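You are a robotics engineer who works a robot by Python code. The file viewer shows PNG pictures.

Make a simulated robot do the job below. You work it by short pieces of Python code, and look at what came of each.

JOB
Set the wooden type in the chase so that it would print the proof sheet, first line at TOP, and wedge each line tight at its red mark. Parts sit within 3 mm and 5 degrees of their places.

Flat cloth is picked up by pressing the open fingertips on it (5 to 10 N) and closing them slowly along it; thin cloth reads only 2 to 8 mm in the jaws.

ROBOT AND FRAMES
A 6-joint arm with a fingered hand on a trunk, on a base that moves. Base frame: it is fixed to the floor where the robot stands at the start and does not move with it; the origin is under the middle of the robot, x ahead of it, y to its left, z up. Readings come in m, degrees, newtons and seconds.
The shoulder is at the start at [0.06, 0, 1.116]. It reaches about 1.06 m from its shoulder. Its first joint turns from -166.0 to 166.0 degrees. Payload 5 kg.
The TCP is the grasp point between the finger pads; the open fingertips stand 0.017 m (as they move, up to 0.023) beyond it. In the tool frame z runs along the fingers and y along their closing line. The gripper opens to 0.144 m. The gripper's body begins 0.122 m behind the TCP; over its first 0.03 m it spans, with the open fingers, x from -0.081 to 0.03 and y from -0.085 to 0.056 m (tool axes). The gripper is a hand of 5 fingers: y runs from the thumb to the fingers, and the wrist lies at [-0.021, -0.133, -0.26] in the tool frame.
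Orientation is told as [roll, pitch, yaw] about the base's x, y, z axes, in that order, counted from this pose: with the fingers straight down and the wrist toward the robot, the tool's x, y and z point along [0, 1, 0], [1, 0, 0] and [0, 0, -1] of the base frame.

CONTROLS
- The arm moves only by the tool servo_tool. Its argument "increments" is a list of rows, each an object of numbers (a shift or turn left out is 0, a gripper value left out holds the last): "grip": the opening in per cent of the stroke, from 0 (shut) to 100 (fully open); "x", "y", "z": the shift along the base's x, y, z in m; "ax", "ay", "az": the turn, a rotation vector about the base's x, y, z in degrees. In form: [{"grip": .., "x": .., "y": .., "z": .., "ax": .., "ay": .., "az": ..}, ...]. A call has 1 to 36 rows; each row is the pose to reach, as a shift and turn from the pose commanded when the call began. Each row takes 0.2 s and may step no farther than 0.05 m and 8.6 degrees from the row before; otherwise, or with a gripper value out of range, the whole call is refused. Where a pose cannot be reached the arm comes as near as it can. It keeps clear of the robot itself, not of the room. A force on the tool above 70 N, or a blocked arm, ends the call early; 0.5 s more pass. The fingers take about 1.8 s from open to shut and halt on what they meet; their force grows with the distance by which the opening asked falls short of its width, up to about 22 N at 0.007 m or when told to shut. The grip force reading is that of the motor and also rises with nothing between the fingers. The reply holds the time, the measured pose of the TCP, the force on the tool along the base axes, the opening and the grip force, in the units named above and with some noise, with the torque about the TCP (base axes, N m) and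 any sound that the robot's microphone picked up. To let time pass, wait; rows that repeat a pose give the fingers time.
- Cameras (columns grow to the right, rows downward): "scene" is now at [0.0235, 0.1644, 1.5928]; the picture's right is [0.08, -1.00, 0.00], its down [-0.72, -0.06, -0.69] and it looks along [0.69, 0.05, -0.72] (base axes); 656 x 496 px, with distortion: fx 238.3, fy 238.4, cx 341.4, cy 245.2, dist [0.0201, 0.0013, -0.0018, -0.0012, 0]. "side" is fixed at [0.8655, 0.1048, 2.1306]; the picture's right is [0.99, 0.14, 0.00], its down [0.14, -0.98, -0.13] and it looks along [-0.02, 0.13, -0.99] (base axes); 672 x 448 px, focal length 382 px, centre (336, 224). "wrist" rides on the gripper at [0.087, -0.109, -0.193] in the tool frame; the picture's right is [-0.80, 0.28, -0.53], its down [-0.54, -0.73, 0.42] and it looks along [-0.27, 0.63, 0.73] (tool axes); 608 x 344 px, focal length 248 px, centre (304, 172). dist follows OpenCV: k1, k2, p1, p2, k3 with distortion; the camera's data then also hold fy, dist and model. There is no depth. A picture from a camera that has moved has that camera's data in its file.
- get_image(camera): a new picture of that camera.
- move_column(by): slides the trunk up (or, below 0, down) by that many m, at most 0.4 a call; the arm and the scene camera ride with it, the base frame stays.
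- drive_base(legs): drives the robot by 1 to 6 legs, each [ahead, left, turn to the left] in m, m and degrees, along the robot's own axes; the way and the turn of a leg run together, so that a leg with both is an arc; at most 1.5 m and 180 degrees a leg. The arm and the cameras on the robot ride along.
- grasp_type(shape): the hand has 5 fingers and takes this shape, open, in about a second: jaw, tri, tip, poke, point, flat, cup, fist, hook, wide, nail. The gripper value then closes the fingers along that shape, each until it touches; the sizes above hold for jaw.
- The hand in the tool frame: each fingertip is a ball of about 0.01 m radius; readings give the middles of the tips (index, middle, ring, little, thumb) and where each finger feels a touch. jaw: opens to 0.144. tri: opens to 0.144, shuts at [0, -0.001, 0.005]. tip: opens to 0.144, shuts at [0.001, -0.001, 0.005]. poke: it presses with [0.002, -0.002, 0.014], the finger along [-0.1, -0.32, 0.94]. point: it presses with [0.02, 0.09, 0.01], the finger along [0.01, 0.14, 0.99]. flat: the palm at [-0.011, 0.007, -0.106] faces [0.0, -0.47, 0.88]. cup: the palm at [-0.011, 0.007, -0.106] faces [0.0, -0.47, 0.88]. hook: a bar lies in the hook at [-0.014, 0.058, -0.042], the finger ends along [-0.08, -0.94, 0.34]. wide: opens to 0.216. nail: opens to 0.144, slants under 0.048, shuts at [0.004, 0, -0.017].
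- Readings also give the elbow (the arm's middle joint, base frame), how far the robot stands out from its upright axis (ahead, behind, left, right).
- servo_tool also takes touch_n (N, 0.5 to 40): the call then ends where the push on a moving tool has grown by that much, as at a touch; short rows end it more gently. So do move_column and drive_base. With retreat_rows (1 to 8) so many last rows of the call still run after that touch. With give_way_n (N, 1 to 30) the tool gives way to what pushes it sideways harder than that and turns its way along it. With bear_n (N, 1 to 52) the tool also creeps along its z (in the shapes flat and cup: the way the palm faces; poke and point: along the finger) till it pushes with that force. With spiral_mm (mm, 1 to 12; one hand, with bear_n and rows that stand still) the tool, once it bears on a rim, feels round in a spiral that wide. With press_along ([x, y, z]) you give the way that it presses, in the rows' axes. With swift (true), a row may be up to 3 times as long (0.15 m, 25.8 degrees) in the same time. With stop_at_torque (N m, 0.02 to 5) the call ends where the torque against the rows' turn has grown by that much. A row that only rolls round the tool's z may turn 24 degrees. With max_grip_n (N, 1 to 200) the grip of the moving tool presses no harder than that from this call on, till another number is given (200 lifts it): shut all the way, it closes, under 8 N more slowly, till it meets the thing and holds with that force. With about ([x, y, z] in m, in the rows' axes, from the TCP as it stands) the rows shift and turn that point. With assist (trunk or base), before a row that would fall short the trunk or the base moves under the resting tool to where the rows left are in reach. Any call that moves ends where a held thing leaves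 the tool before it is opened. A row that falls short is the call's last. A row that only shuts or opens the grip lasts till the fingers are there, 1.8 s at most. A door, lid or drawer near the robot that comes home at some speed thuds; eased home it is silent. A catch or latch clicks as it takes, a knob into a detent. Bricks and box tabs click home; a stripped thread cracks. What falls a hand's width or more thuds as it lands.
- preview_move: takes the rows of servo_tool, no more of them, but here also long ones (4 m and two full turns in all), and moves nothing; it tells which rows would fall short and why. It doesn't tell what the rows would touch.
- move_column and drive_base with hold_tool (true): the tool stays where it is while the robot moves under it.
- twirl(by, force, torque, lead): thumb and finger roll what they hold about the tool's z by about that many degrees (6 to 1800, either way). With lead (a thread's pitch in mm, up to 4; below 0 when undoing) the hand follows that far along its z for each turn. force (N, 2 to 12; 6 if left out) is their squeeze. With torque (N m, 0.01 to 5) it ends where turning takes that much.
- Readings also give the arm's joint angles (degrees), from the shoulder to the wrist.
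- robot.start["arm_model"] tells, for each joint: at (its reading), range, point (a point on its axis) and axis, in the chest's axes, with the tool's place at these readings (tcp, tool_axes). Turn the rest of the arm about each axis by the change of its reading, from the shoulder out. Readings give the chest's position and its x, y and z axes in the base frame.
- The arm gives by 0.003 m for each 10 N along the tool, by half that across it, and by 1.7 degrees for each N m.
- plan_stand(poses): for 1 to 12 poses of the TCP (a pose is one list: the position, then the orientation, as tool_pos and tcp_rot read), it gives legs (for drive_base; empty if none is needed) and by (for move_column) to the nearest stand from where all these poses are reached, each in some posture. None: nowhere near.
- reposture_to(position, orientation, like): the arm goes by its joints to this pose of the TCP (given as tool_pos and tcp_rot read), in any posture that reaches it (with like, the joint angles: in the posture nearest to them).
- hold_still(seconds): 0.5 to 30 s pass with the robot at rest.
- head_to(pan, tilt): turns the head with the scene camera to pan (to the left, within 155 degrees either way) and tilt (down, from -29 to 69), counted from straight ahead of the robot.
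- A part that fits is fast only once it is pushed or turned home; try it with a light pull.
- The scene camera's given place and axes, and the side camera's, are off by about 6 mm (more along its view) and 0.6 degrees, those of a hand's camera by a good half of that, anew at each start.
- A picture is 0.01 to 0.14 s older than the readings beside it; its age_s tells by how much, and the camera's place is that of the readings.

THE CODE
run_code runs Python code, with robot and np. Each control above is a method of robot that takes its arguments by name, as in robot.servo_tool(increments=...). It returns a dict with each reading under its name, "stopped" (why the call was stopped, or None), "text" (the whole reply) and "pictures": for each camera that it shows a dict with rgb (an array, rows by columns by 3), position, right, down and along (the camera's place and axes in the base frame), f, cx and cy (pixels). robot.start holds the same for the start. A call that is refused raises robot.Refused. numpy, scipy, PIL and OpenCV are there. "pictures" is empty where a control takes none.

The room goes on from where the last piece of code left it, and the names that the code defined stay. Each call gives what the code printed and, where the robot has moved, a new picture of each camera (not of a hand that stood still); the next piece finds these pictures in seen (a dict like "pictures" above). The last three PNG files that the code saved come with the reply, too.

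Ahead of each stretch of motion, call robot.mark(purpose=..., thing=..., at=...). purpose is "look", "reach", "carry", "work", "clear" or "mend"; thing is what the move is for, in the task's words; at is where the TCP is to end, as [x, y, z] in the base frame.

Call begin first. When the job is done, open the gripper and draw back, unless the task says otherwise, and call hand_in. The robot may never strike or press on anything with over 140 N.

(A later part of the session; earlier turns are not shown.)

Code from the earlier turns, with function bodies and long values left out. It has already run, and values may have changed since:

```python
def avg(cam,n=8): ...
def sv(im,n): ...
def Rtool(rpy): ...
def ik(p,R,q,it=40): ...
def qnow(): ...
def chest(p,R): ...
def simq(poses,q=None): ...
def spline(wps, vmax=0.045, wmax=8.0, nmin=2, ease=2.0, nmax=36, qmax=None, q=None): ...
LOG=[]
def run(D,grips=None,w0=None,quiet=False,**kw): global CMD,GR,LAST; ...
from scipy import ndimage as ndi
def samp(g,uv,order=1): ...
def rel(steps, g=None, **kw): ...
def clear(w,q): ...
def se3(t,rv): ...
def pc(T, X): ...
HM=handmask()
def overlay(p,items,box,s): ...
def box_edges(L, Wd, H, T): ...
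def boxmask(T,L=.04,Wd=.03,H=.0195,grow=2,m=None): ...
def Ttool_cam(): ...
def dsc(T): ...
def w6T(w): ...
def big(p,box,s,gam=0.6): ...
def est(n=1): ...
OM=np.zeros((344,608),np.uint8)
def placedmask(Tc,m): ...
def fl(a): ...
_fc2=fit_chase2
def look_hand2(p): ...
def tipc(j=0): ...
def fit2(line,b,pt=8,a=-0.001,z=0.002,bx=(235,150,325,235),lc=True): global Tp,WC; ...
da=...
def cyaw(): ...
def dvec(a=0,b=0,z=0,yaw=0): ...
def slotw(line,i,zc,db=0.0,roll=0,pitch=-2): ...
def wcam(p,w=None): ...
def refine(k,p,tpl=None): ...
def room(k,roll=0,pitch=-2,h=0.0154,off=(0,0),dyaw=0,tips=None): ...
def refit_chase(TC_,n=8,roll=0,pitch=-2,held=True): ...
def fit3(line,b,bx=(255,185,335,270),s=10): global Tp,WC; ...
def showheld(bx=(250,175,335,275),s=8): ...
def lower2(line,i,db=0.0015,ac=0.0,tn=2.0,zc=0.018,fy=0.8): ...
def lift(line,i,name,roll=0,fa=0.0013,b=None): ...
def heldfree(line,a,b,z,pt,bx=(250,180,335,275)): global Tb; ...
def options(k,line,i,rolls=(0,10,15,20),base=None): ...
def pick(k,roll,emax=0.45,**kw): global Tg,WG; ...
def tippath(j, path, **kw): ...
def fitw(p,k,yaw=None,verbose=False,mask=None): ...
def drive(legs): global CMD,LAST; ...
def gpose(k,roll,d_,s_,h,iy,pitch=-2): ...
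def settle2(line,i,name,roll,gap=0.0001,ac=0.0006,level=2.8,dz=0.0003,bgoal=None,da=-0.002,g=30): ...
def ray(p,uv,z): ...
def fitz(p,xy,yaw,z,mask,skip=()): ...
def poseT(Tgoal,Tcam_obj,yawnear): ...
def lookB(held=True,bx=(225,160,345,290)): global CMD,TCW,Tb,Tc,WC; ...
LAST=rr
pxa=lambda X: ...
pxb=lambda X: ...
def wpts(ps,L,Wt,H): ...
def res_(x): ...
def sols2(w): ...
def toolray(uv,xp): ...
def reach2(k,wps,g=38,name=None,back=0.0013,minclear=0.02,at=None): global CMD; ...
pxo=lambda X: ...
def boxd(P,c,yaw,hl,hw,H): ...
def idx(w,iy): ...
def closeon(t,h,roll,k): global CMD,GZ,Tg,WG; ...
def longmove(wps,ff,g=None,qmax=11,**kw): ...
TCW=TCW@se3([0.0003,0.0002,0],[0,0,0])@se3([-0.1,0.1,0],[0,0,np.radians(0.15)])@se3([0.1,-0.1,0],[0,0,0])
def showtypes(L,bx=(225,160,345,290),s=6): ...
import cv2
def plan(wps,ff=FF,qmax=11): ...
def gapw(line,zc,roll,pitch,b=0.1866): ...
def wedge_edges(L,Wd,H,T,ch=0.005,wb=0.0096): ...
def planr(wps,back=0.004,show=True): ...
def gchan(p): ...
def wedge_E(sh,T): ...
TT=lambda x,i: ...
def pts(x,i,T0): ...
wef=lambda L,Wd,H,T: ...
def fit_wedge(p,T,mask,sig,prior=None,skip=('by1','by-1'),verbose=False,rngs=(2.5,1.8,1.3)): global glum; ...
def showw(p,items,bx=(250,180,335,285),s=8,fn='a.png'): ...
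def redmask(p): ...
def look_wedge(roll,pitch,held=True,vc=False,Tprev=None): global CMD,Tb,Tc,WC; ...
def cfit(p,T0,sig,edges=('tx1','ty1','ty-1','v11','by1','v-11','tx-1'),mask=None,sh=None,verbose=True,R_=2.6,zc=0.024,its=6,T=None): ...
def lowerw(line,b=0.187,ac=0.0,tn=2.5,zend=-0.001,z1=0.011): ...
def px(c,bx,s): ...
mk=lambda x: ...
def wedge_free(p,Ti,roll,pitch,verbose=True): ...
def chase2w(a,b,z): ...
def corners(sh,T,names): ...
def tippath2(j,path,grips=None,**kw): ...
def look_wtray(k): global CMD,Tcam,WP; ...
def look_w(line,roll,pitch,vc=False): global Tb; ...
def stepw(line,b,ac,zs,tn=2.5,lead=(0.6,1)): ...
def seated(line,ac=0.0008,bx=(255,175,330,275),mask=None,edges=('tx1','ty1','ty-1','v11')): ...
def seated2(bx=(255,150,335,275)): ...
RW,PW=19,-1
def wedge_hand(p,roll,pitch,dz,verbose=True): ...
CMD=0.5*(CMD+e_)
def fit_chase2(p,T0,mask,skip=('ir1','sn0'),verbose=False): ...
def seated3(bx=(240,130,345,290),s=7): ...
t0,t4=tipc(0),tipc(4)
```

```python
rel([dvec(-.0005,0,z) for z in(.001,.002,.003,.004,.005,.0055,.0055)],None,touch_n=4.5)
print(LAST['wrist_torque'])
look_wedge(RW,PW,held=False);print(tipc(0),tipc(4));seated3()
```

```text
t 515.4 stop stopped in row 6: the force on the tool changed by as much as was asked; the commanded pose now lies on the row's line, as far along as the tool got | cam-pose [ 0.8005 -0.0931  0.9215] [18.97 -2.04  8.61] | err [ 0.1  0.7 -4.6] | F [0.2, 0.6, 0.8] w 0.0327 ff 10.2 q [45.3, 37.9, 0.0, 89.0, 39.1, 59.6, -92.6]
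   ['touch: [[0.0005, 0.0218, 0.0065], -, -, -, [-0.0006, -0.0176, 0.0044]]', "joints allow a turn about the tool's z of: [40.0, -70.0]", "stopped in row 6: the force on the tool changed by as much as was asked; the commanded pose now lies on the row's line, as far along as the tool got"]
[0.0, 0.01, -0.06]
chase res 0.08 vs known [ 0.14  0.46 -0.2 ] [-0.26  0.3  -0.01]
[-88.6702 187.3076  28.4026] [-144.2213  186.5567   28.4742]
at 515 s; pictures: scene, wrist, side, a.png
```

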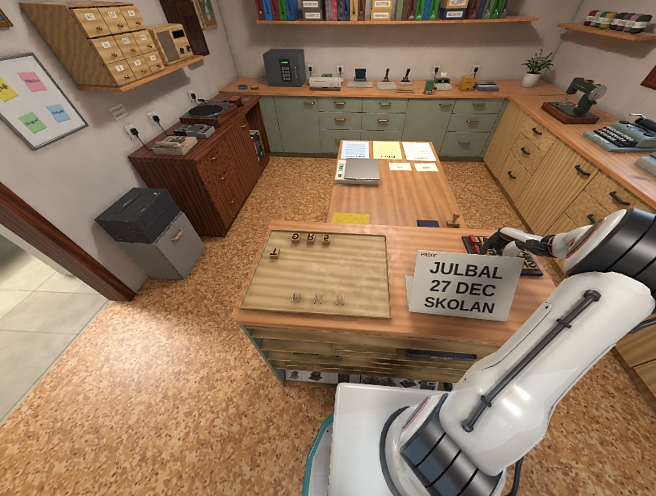

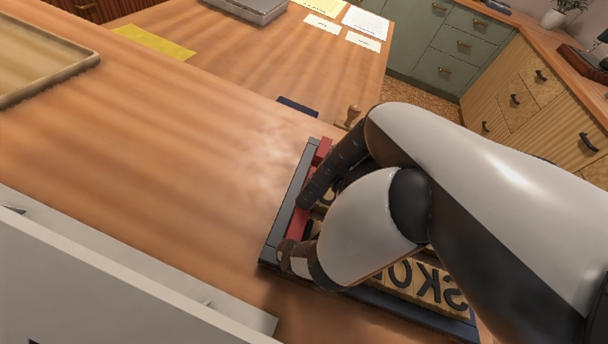

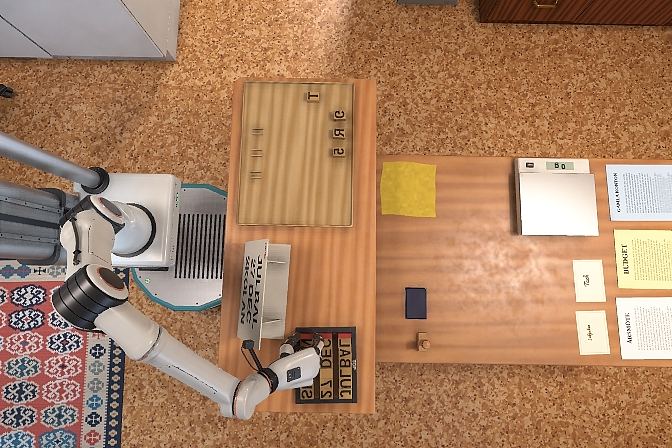

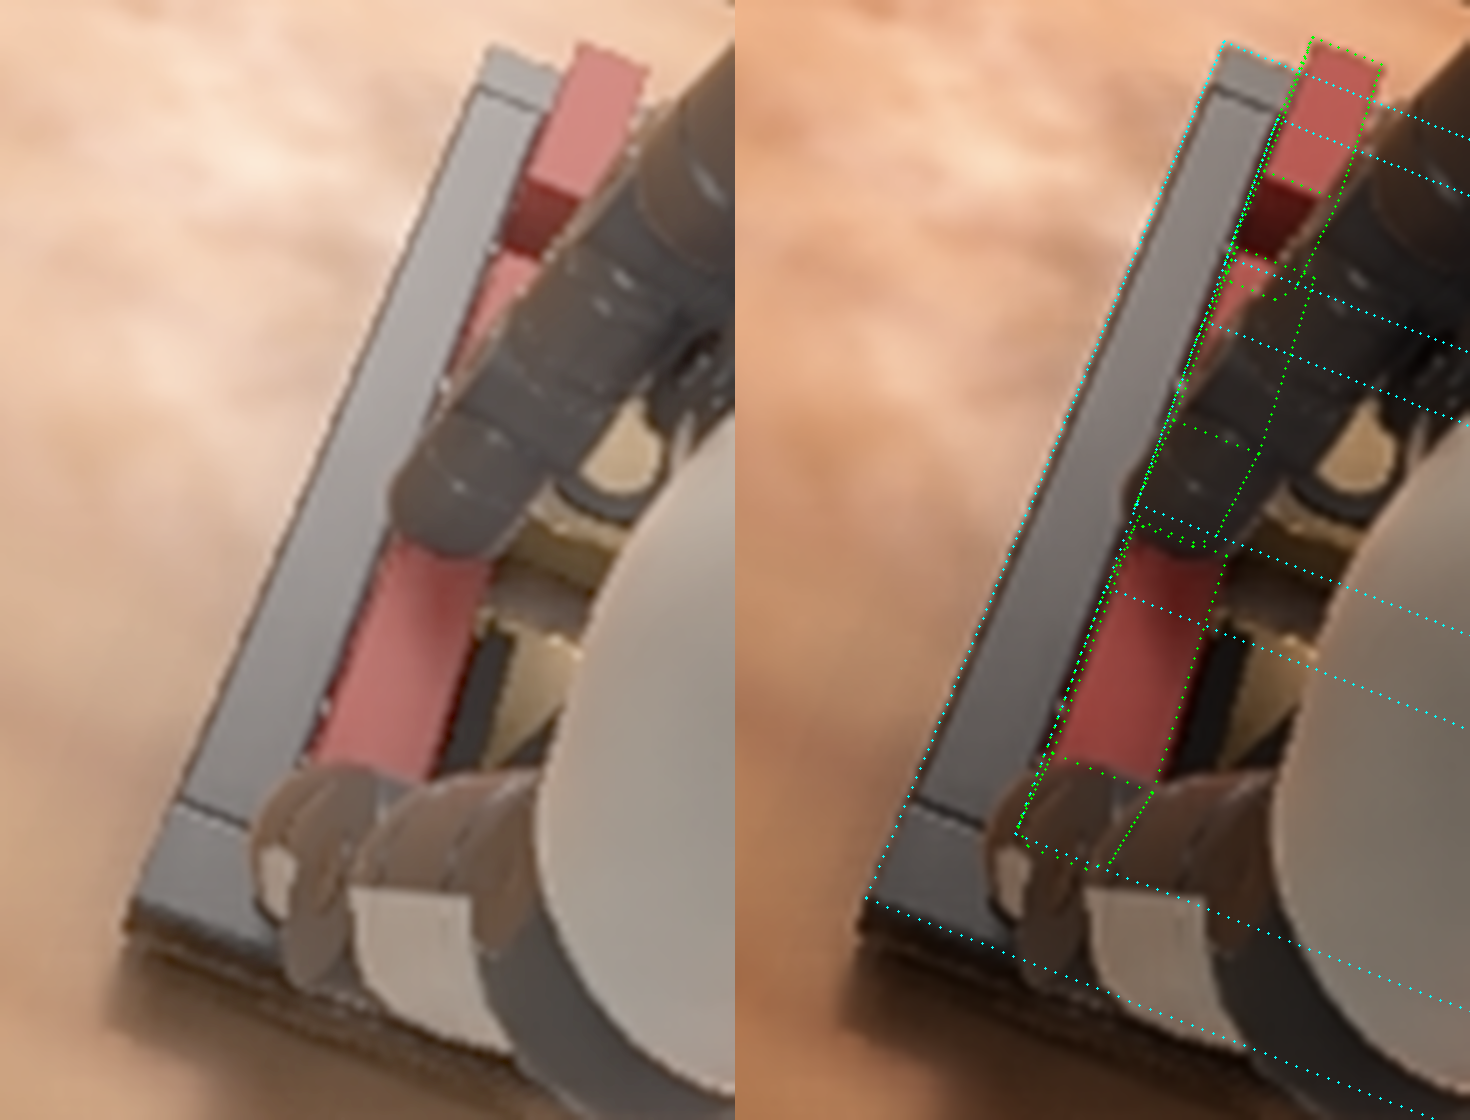

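```python
def chasew(a,b,z,roll,pitch): return np.r_[TCW[:3,3]+dvec(a/1e3,b/1e3,z/1e3)[:3],roll,pitch,cyaw()]
X=np.array([[a,b,.0185] for a in(.02,-.136) for b in(0,.193)])
for a_,b_,z_,r_,p_ in((-40,-45,90,10,3),(-20,-50,100,5,5),(-30,-60,100,12,5),(-50,-60,90,15,8),(-30,-30,110,10,8)):
    w_=chasew(a_,b_,z_,r_,p_);T=np.linalg.inv(w6T(w_)@np.linalg.inv(Ttool_cam()))@TCW
    print((a_,b_,z_,r_,p_),np.round(pc(T,X)).astype(int).tolist(),[(np.round(q).astype(int).tolist(),round(float(clear(w_,q)[0]),3)) for q in sols2(w_)])
```

```text
(-40, -45, 90, 10, 3) [[263, 185], [116, 112], [196, 318], [-27, 229]] []
(-20, -50, 100, 5, 5) [[249, 193], [92, 108], [172, 333], [-75, 238]] []
(-30, -60, 100, 12, 5) [[250, 189], [104, 120], [180, 322], [-33, 238]] []
(-50, -60, 90, 15, 8) [[261, 172], [121, 109], [198, 297], [4, 220]] []
(-30, -30, 110, 10, 8) [[270, 196], [129, 127], [208, 325], [10, 247]] []
at 515 s; pictures: none, as the robot has not moved
```

```python
res=[]
for a_ in(-110,-80,-50):
  for b_ in(-30,0,30):
    for z_ in(70,100,130):
      for r_ in(0,10,20):
        for p_ in(-5,0,5):
          w_=chasew(a_,b_,z_,r_,p_);T=np.linalg.inv(w6T(w_)@np.linalg.inv(Ttool_cam()))@TCW
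          G=np.array([[a,b,.0185] for a in np.linspace(.02,-.136,9) for b in np.linspace(0,.193,9)]);uv=pc(T,G)
          ins=(uv[:,0]>2)&(uv[:,1]>2)&(uv[:,1]<341);vis=ins&(samp((OM|HM).astype(float),uv)<.3)
          if vis.mean()<.96: continue
          q,e=ik(*chest(w_[:3],Rtool(w_[3:])),qnow(),40)
          if e<3e-4 and q[2]>30: res.append((round(vis.mean(),2),(a_,b_,z_,r_,p_),np.round(q).astype(int).tolist(),round(float(clear(w_,q)[0]),3)))
for r in sorted(res,reverse=True)[:25]: print(r)
```

```text
(np.float64(1.0), (-50, 0, 130, 0, 0), [46, 55, 41, 11, 71, -78], 0.157)
(np.float64(1.0), (-50, 0, 130, 0, -5), [48, 51, 50, 21, 65, -83], 0.144)
(np.float64(1.0), (-50, 0, 100, 0, 5), [45, 61, 33, 4, 76, -75], 0.149)
(np.float64(1.0), (-50, 0, 100, 0, 0), [46, 56, 45, 14, 67, -79], 0.135)
(np.float64(1.0), (-80, 0, 130, 10, 0), [50, 61, 32, 11, 86, -81], 0.178)
(np.float64(1.0), (-80, 0, 130, 10, -5), [52, 56, 42, 20, 79, -85], 0.168)
(np.float64(1.0), (-80, 0, 130, 0, 5), [47, 54, 42, 5, 75, -77], 0.16)
(np.float64(1.0), (-80, 0, 130, 0, 0), [48, 50, 51, 14, 68, -81], 0.148)
(np.float64(1.0), (-80, 0, 130, 0, -5), [50, 47, 58, 23, 63, -87], 0.137)
(np.float64(1.0), (-80, 0, 100, 0, 5), [47, 54, 46, 8, 71, -78], 0.137)
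(np.float64(1.0), (-80, 0, 100, 0, 0), [48, 51, 54, 17, 65, -82], 0.125)
(np.float64(1.0), (-80, 0, 100, 0, -5), [50, 48, 60, 26, 60, -89], 0.114)
(np.float64(1.0), (-80, 0, 70, 0, 5), [47, 55, 48, 10, 67, -79], 0.116)
(np.float64(1.0), (-80, 0, 70, 0, 0), [48, 52, 56, 19, 61, -84], 0.104)
(np.float64(1.0), (-80, 0, 70, 0, -5), [50, 49, 61, 29, 57, -91], 0.094)
(np.float64(1.0), (-80, -30, 130, 0, 0), [50, 56, 39, 11, 75, -82], 0.166)
(np.float64(1.0), (-80, -30, 100, 0, 5), [48, 62, 31, 4, 79, -79], 0.156)
(np.float64(1.0), (-80, -30, 70, 10, -5), [53, 67, 32, 20, 80, -87], 0.155)
(np.float64(1.0), (-110, 0, 130, 10, 5), [51, 59, 34, 5, 90, -81], 0.173)
(np.float64(1.0), (-110, 0, 130, 10, 0), [52, 54, 44, 14, 82, -84], 0.172)
(np.float64(1.0), (-110, 0, 130, 10, -5), [54, 51, 51, 22, 78, -89], 0.167)
(np.float64(1.0), (-110, 0, 130, 0, 5), [49, 48, 52, 8, 72, -80], 0.153)
(np.float64(1.0), (-110, 0, 130, 0, 0), [50, 45, 58, 16, 66, -85], 0.144)
(np.float64(1.0), (-110, 0, 130, 0, -5), [52, 43, 64, 25, 62, -91], 0.136)
(np.float64(1.0), (-110, 0, 100, 0, 5), [49, 49, 55, 10, 68, -81], 0.129)
at 515 s; pictures: none, as the robot has not moved
```

```python
w=chasew(-80,0,105,0,0)
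robot.mark(purpose='clear',thing='wedge',at=fl(w[:3]))
rel([dvec(-.0012,0,.0003),dvec(-.0012,0,.0003)],[29,29])
wps=[CMD+dvec(0,0,.012),CMD+dvec(0.002,-.004,.036),chasew(-98,110,88,11,-1),w]
D=spline([CMD]+wps,0.045,8.0,2,2.0,qmax=11)
Q,E=simq([(w_[:3],Rtool(w_[3:])) for w_ in D]);cl=min(clear(w_,q) for w_,q in zip(D,Q));print(len(D),E.max(),cl)
assert E.max()<.002 and cl[0]>.02
print(np.round((D-CMD)[:3,:3]*1e3,1))
run(D,np.r_[[29]*2,np.linspace(29,100,len(D)-2)])
print([l for l in LAST['text'].split('\n') if 'heard' in l])
WF=avg('wrist',40);CMD=est();sv(big(WF,(40,100,340,344),5),'a.png')
S_=avg('side',30);sv(big(S_,(285,318,365,412),9),'b.png')
```

```text
t 516.3 stop None | cam-pose [ 0.8007 -0.0931  0.9228] [19.04 -2.08  8.69] | err [1.3 0.6 1.4] | F [0.0, 0.3, -0.8] w 0.0369 ff 0.1 q [45.3, 37.7, 0.0, 89.1, 39.0, 59.7, -92.7]
   ['touch: [[0.001, 0.035, 0.0078], -, -, -, -]', "joints allow a turn about the tool's z of: [40.0, -70.0]"]
8 6.666179111950139e-05 (np.float64(0.0358313504996699), 'thumb')
[[  0.    0.    9.5]
 [  3.   -4.3  37. ]
 [ 18.3 -36.5  48.2]]
t 518.4 stop None | cam-pose [ 0.8676 -0.271   0.9924] [0.09 0.49 8.66] | err [ 0.8  0.3 -0.3] | F [0.1, -0.1, 0.1] w 0.1066 ff 0.1 q [48.0, 51.5, 0.0, 51.0, 14.9, 66.8, -81.5]
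   ["joints allow a turn about the tool's z of: [120.0, -20.0]"]
[]
at 574 s; pictures: scene, wrist, side, a.png, b.png
```

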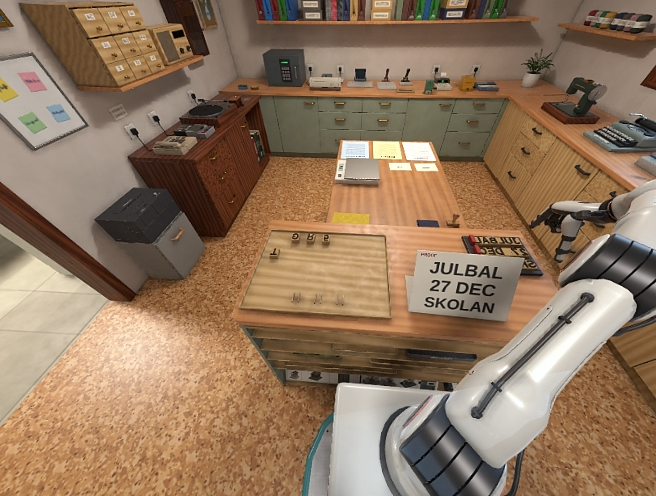

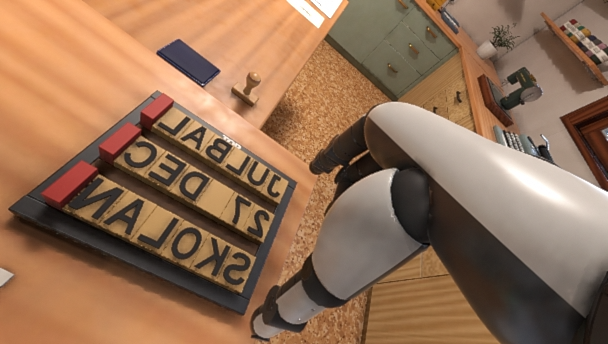

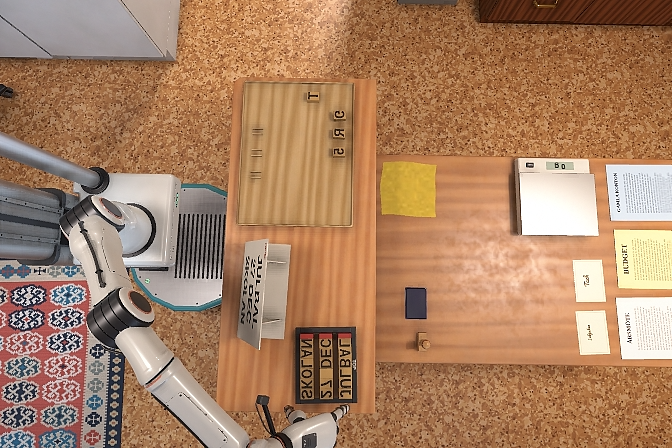

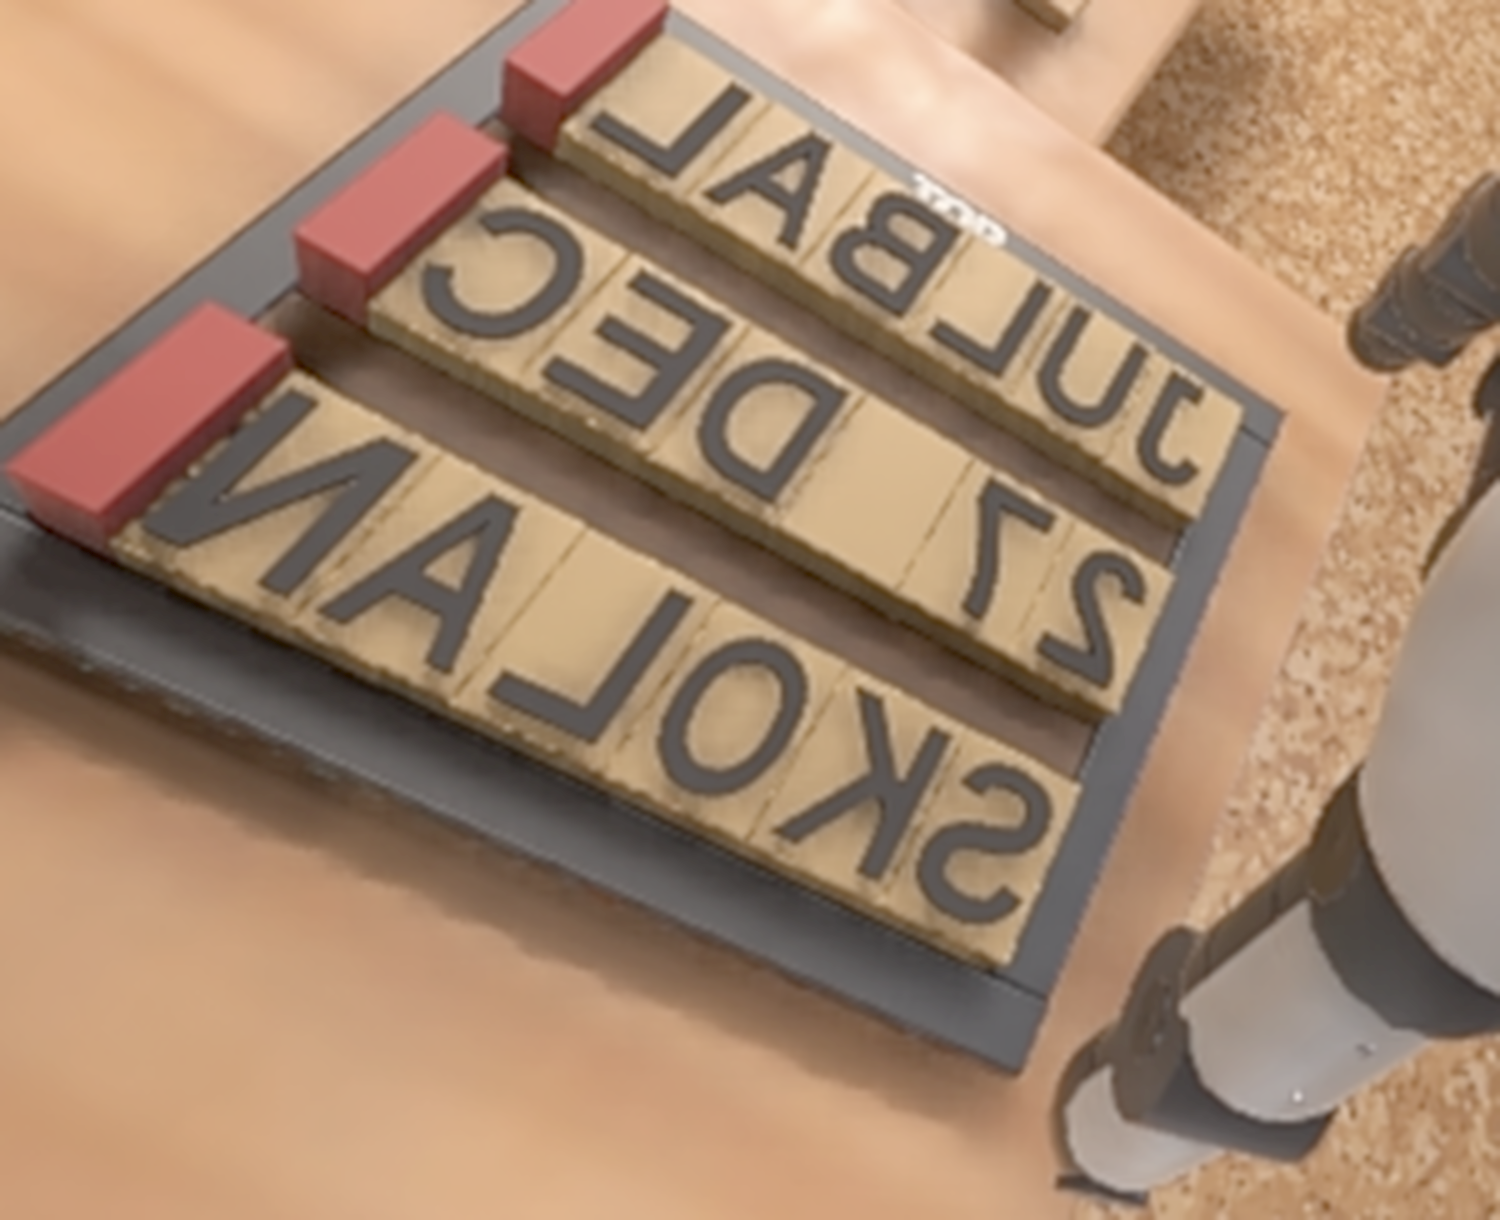

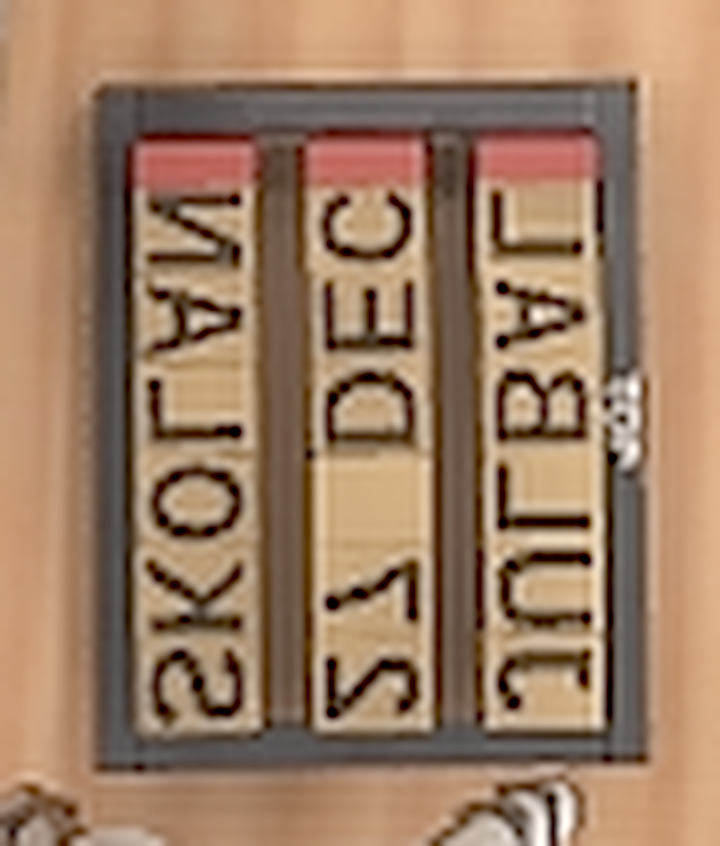

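```python
WF=avg('wrist',30);CMD=est()
T0=np.linalg.inv(w6T(CMD)@np.linalg.inv(Ttool_cam()))@TCW
m=placedmask(T0,(OM|HM).copy())
for l in range(3): m=boxmask(T0@se3([-0.058*l,0.1865,-0.001],[0,0,0]),L=.04,Wd=.016,H=.033,m=m)
TcF,e,x=_fc2(WF,T0,m,('ir1','sn0'),True);print(e,np.round(x[:3]*1e3,1),np.round(np.degrees(x[3:]),2))
res=0.0002;A,B=np.meshgrid(np.arange(.045,-.16,-res),np.arange(-.025,.218,res),indexing='ij')
uv=pc(TcF,np.c_[A.ravel(),B.ravel(),np.full(A.size,.0185)]).astype(np.float32)
im=cv2.remap(WF['rgb'],uv[:,0].reshape(A.shape),uv[:,1].reshape(A.shape),cv2.INTER_CUBIC).copy()
for l in range(3):
    for i in range(7):
        for s_ in(1,-1): cv2.circle(im,(int((.03*i+.025)/res),int((.045+.058*l-s_*.02)/res)),3,(0,255,0),-1)
sv(im,'a.png')
for l in range(3):
    Tw0=TcF@se3([0.0003-0.058*l,0.1864,0.0],[0,0,0])
    T,e=cfit(WF,Tw0,(.003,.0003,.003,.01,.04,.02),edges=('tx1','ty1','ty-1','tx-1','v-11'),R_=1.6,its=8,verbose=False);print('wedge',l,dsc(np.linalg.inv(TcF)@T),round(e,2))
Ts=[TcF@se3([-0.058*l,.015+.03*i,-0.001],[0,0,0]) for l in range(3) for i in range(6)]
top=lambda T:[e for e in box_edges(.04,.03,.0195,T) if e[2][0]=='t']
sv(overlay(WF,[(T,top(T),(0,255,0)) for T in Ts],(30,85,310,325),6),'b.png')
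print([ (l[1]['time'],[s for s in l[1]['text'].split('\n') if s.startswith('heard')]) for l in LOG if 'heard' in l[1]['text']])
```

```text
{'of': (22, 0.25), 'ol': (46, -0.07), 'or': (63, 0.28), 'sl1': (1, -1.15), 'sr1': (1, -0.2), 'on': (73, -0.1)}
0.16645920659415941 [ 0.7 -0.3  0.4] [-0.13  0.33 -0.2 ]
wedge 0 (array([  0.68, 186.41,  -0.34]), array([ 0.31, -1.38, -0.48])) 0.06
wedge 1 (array([-58.14, 186.38,   0.05]), array([ 0.52, -1.3 , -0.66])) 0.1
wedge 2 (array([-113.85,  186.34,   -0.64]), array([ 0.23, -5.85, -1.53])) 0.12
[(448.4, ['heard: snap']), (471.5, ['heard: snap']), (472.6, ['heard: pop']), (485.5, ['heard: snap']), (508.9, ['heard: snap'])]
at 599 s; pictures: a.png, b.png
```

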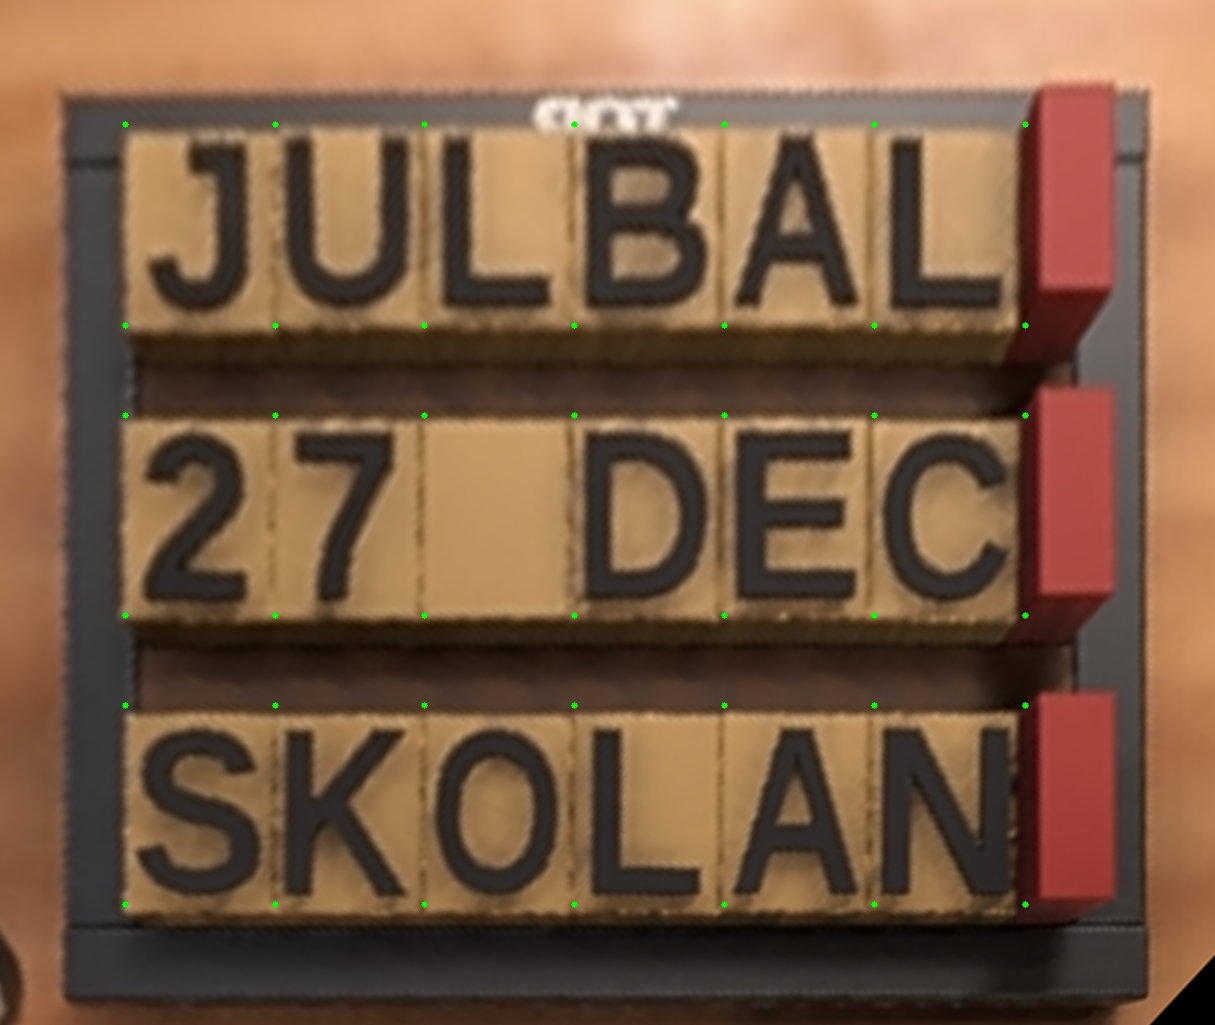

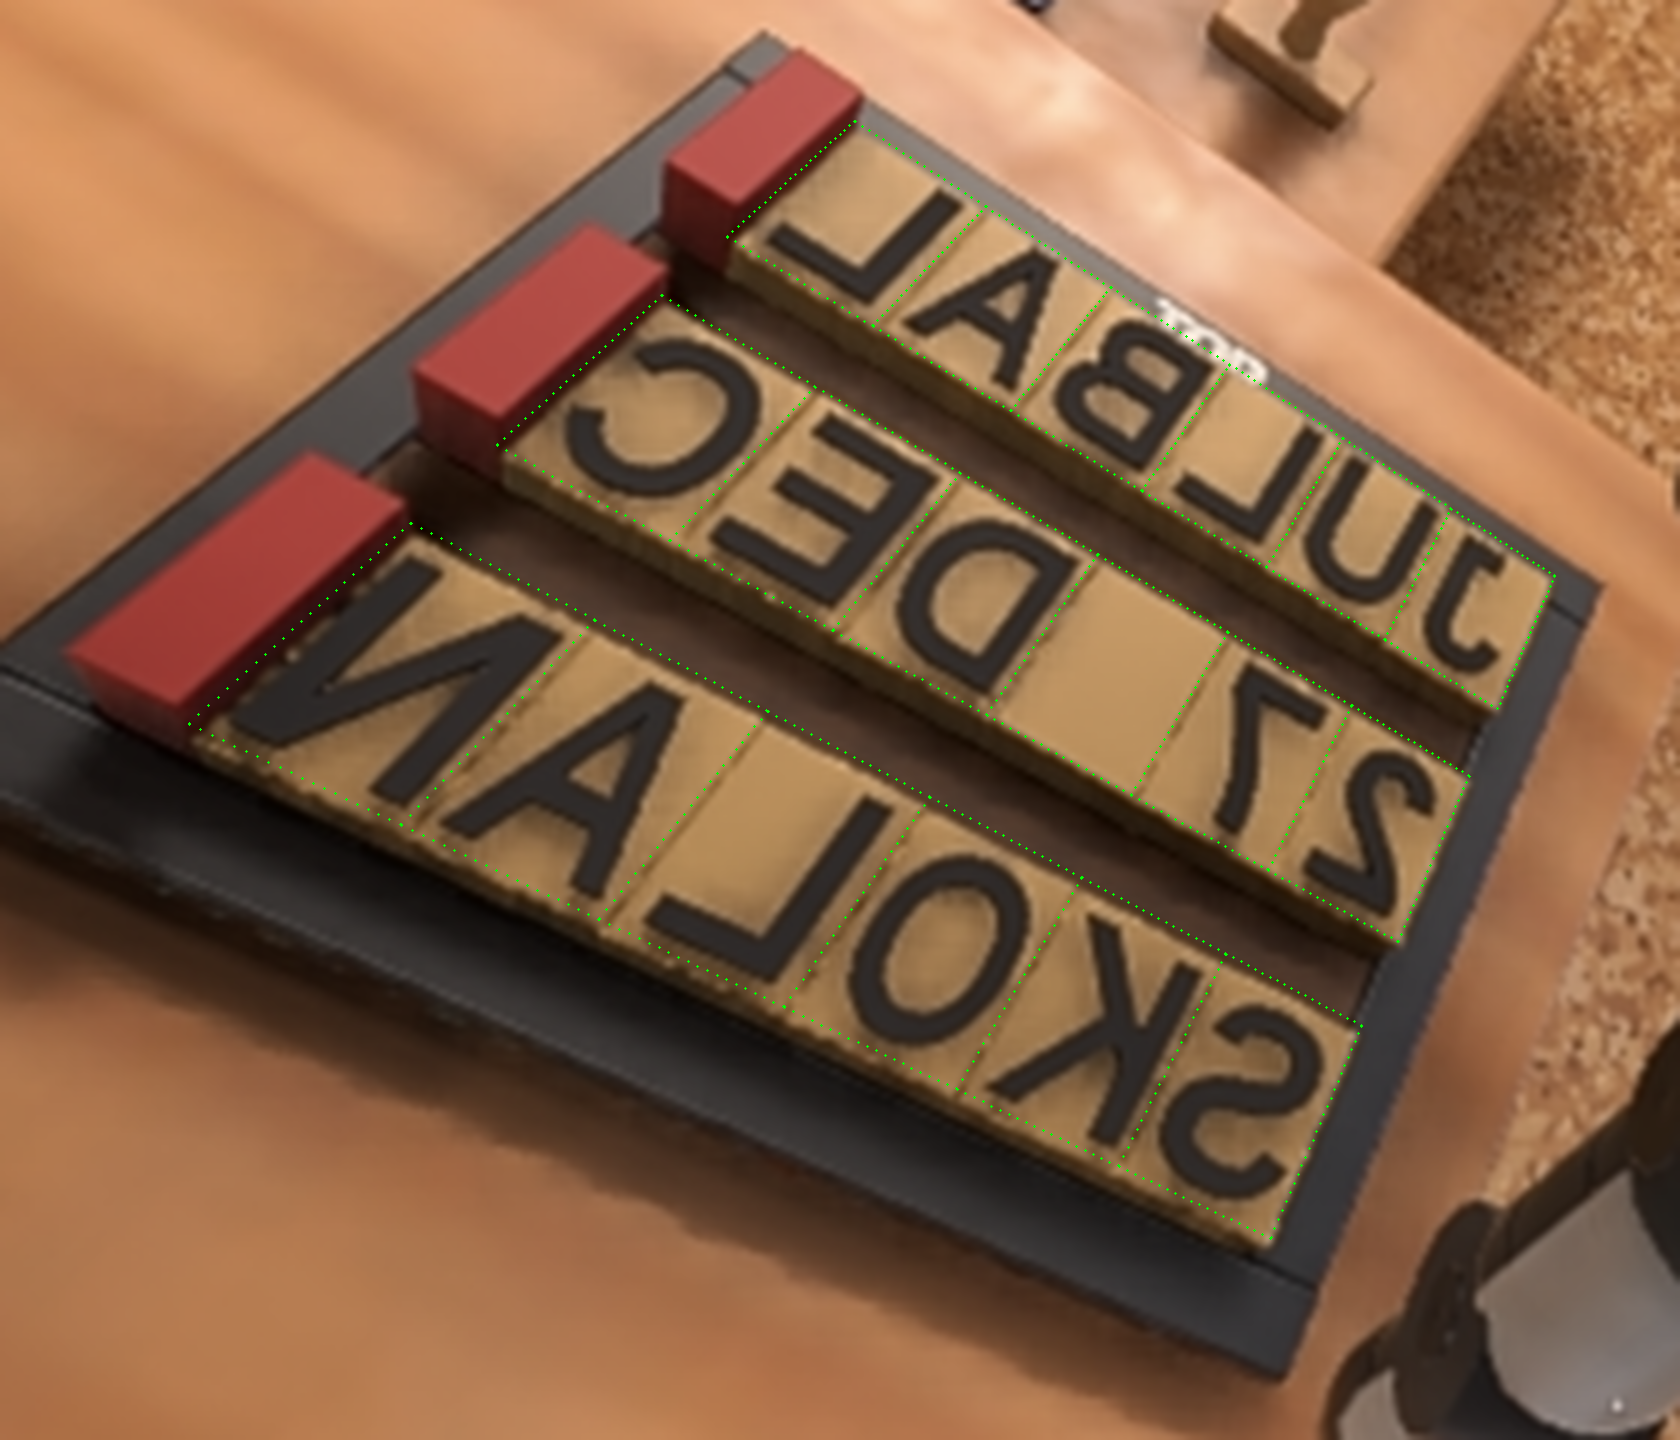

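```python
r=robot.hold_still(seconds=1);print(r['text'])
for cam in('side','scene','wrist'):
    a=avg(cam,2)['rgb'].astype(float);b=avg(cam,2)['rgb'].astype(float)
    d=ndi.gaussian_filter(np.abs(a-b*a.mean()/b.mean()).mean(2),1.5);print(cam,round(d.max(),1),np.unravel_index(d.argmax(),d.shape)[::-1],round(np.median(d),1))
W2_=avg('wrist',2)['rgb'].astype(float);d=ndi.gaussian_filter(np.abs(W2_*WF['rgb'].mean()/W2_.mean()-WF['rgb']).mean(2),1.5);print('vs before',d[85:320,10:300].max().round(1))
s0=robot.start['pictures']['side']['rgb'];s1=avg('side',2)['rgb'];sv(np.hstack([s0,s1]),'a.png')
```

```text
time: 601.6
tool_pos: [0.8682, -0.2727, 0.9929]
tcp_rot: [0.0, 0.6, 8.6]
contact_force: [-0.3, -0.6, 0.5]
mean force: [0.19, 0.18, 0.19]
wrist_torque: [-0.01, 0.03, 0.0]
grip_width: 0.1363
finger_force: 0.1
shape: tip
fingertips: [[0.0004, 0.0804, 0.004], [-0.0118, -0.0056, -0.0676], [-0.0351, -0.0102, -0.0782], [-0.0516, -0.0112, -0.0885], [0.0007, -0.0832, 0.0025]]
joint angles: [48.0, 51.3, 0.0, 51.3, 14.8, 66.4, -81.4]
elbow: [0.4315, -0.0417, 1.3072]
trunk travel left (down, up): [-0.525, 0.065]
robot x, y, heading: [0.1456, 0.1501, 6.7]
stands out: [0.759, 0.319, 0.319, 0.59]
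chest position: [0.1489, 0.1478, 1.1169]
chest axes: [[0.9931, 0.1171, -0.0012], [-0.1171, 0.9931, 0.0012], [0.0013, -0.0011, 1.0]]
head pan, tilt: [4.5, 46.4]
side 4.1 (np.int64(151), np.int64(382)) 0.6
scene 6.7 (np.int64(48), np.int64(265)) 0.6
wrist 14.9 (np.int64(455), np.int64(25)) 0.8
vs before 6.0
at 614 s; pictures: scene, wrist, side, a.png
```

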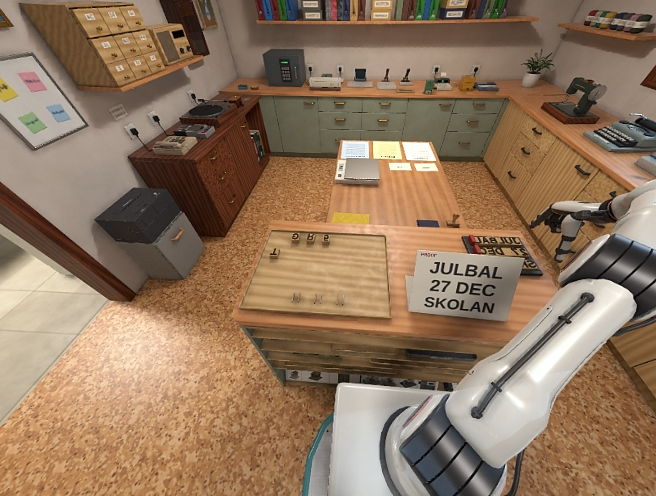

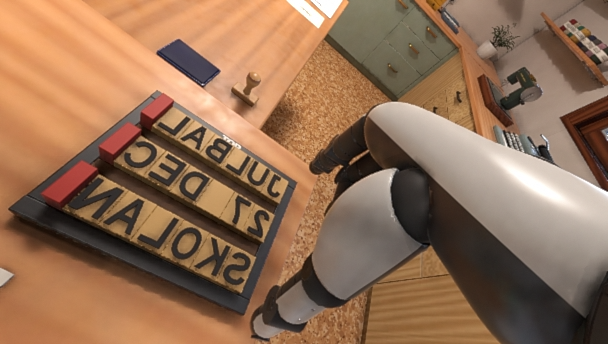

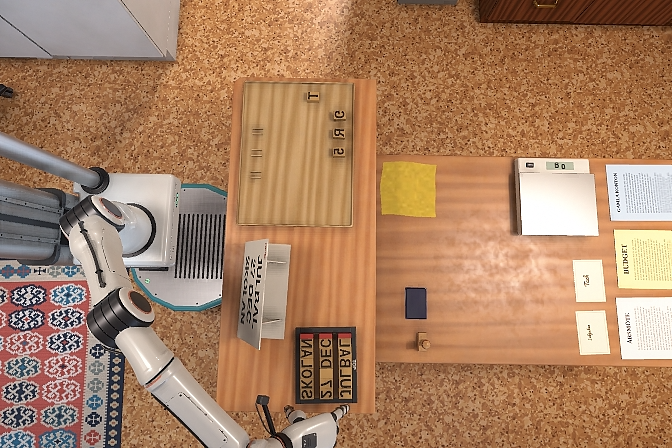

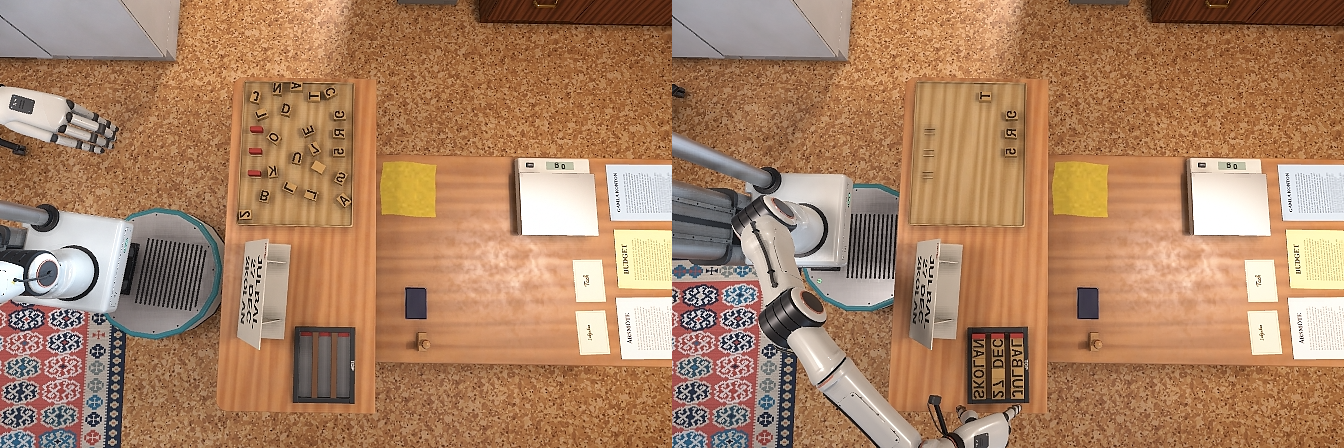

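```python
CMD=est();w=chasew(-135,-15,195,0,0)
D=spline([CMD,w],0.045,8.0,2,2.0,qmax=11)
Q,E=simq([(w_[:3],Rtool(w_[3:])) for w_ in D]);cl=min(clear(w_,q) for w_,q in zip(D,Q));print(len(D),E.max(),cl,np.round(Q[-1]))
assert E.max()<.002 and cl[0]>.05
robot.mark(purpose='clear',thing='chase',at=fl(w[:3]))
run(D,[92]*len(D))
```

```text
5 9.261147086956815e-05 (np.float64(0.13606490946137942), 'cam') [ 52.  43.  53.  12.  76. -85.]
t 618.5 stop None | cam-pose [ 0.8145 -0.2951  1.0847] [-0.05 -0.31  9.04] | err [-0.2 -0.6  2. ] | F [0.6, -0.3, -0.6] w 0.1342 ff 0.1 q [52.6, 43.7, 0.0, 51.6, 11.5, 76.6, -85.6]
   ["joints allow a turn about the tool's z of: [120.0, -20.0]"]
at 618 s; pictures: scene, wrist, side
```

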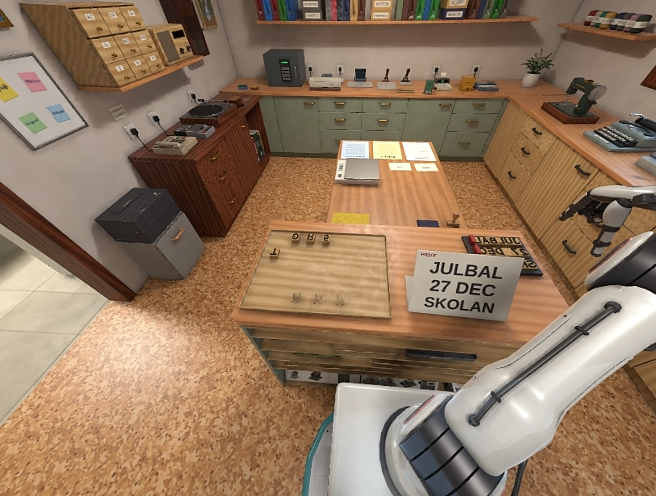

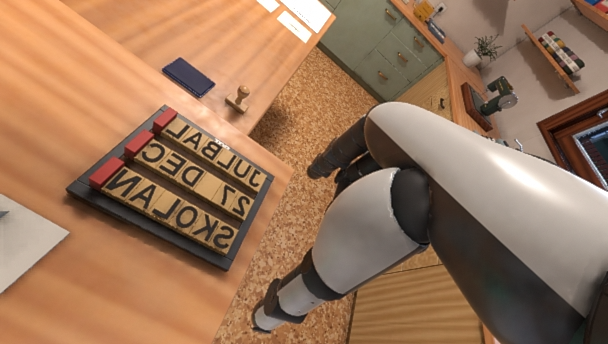

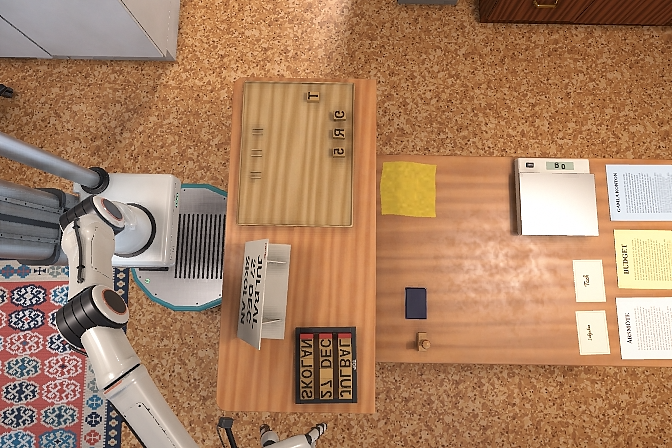

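Request:
hand_in()

```text
Handed in.
```

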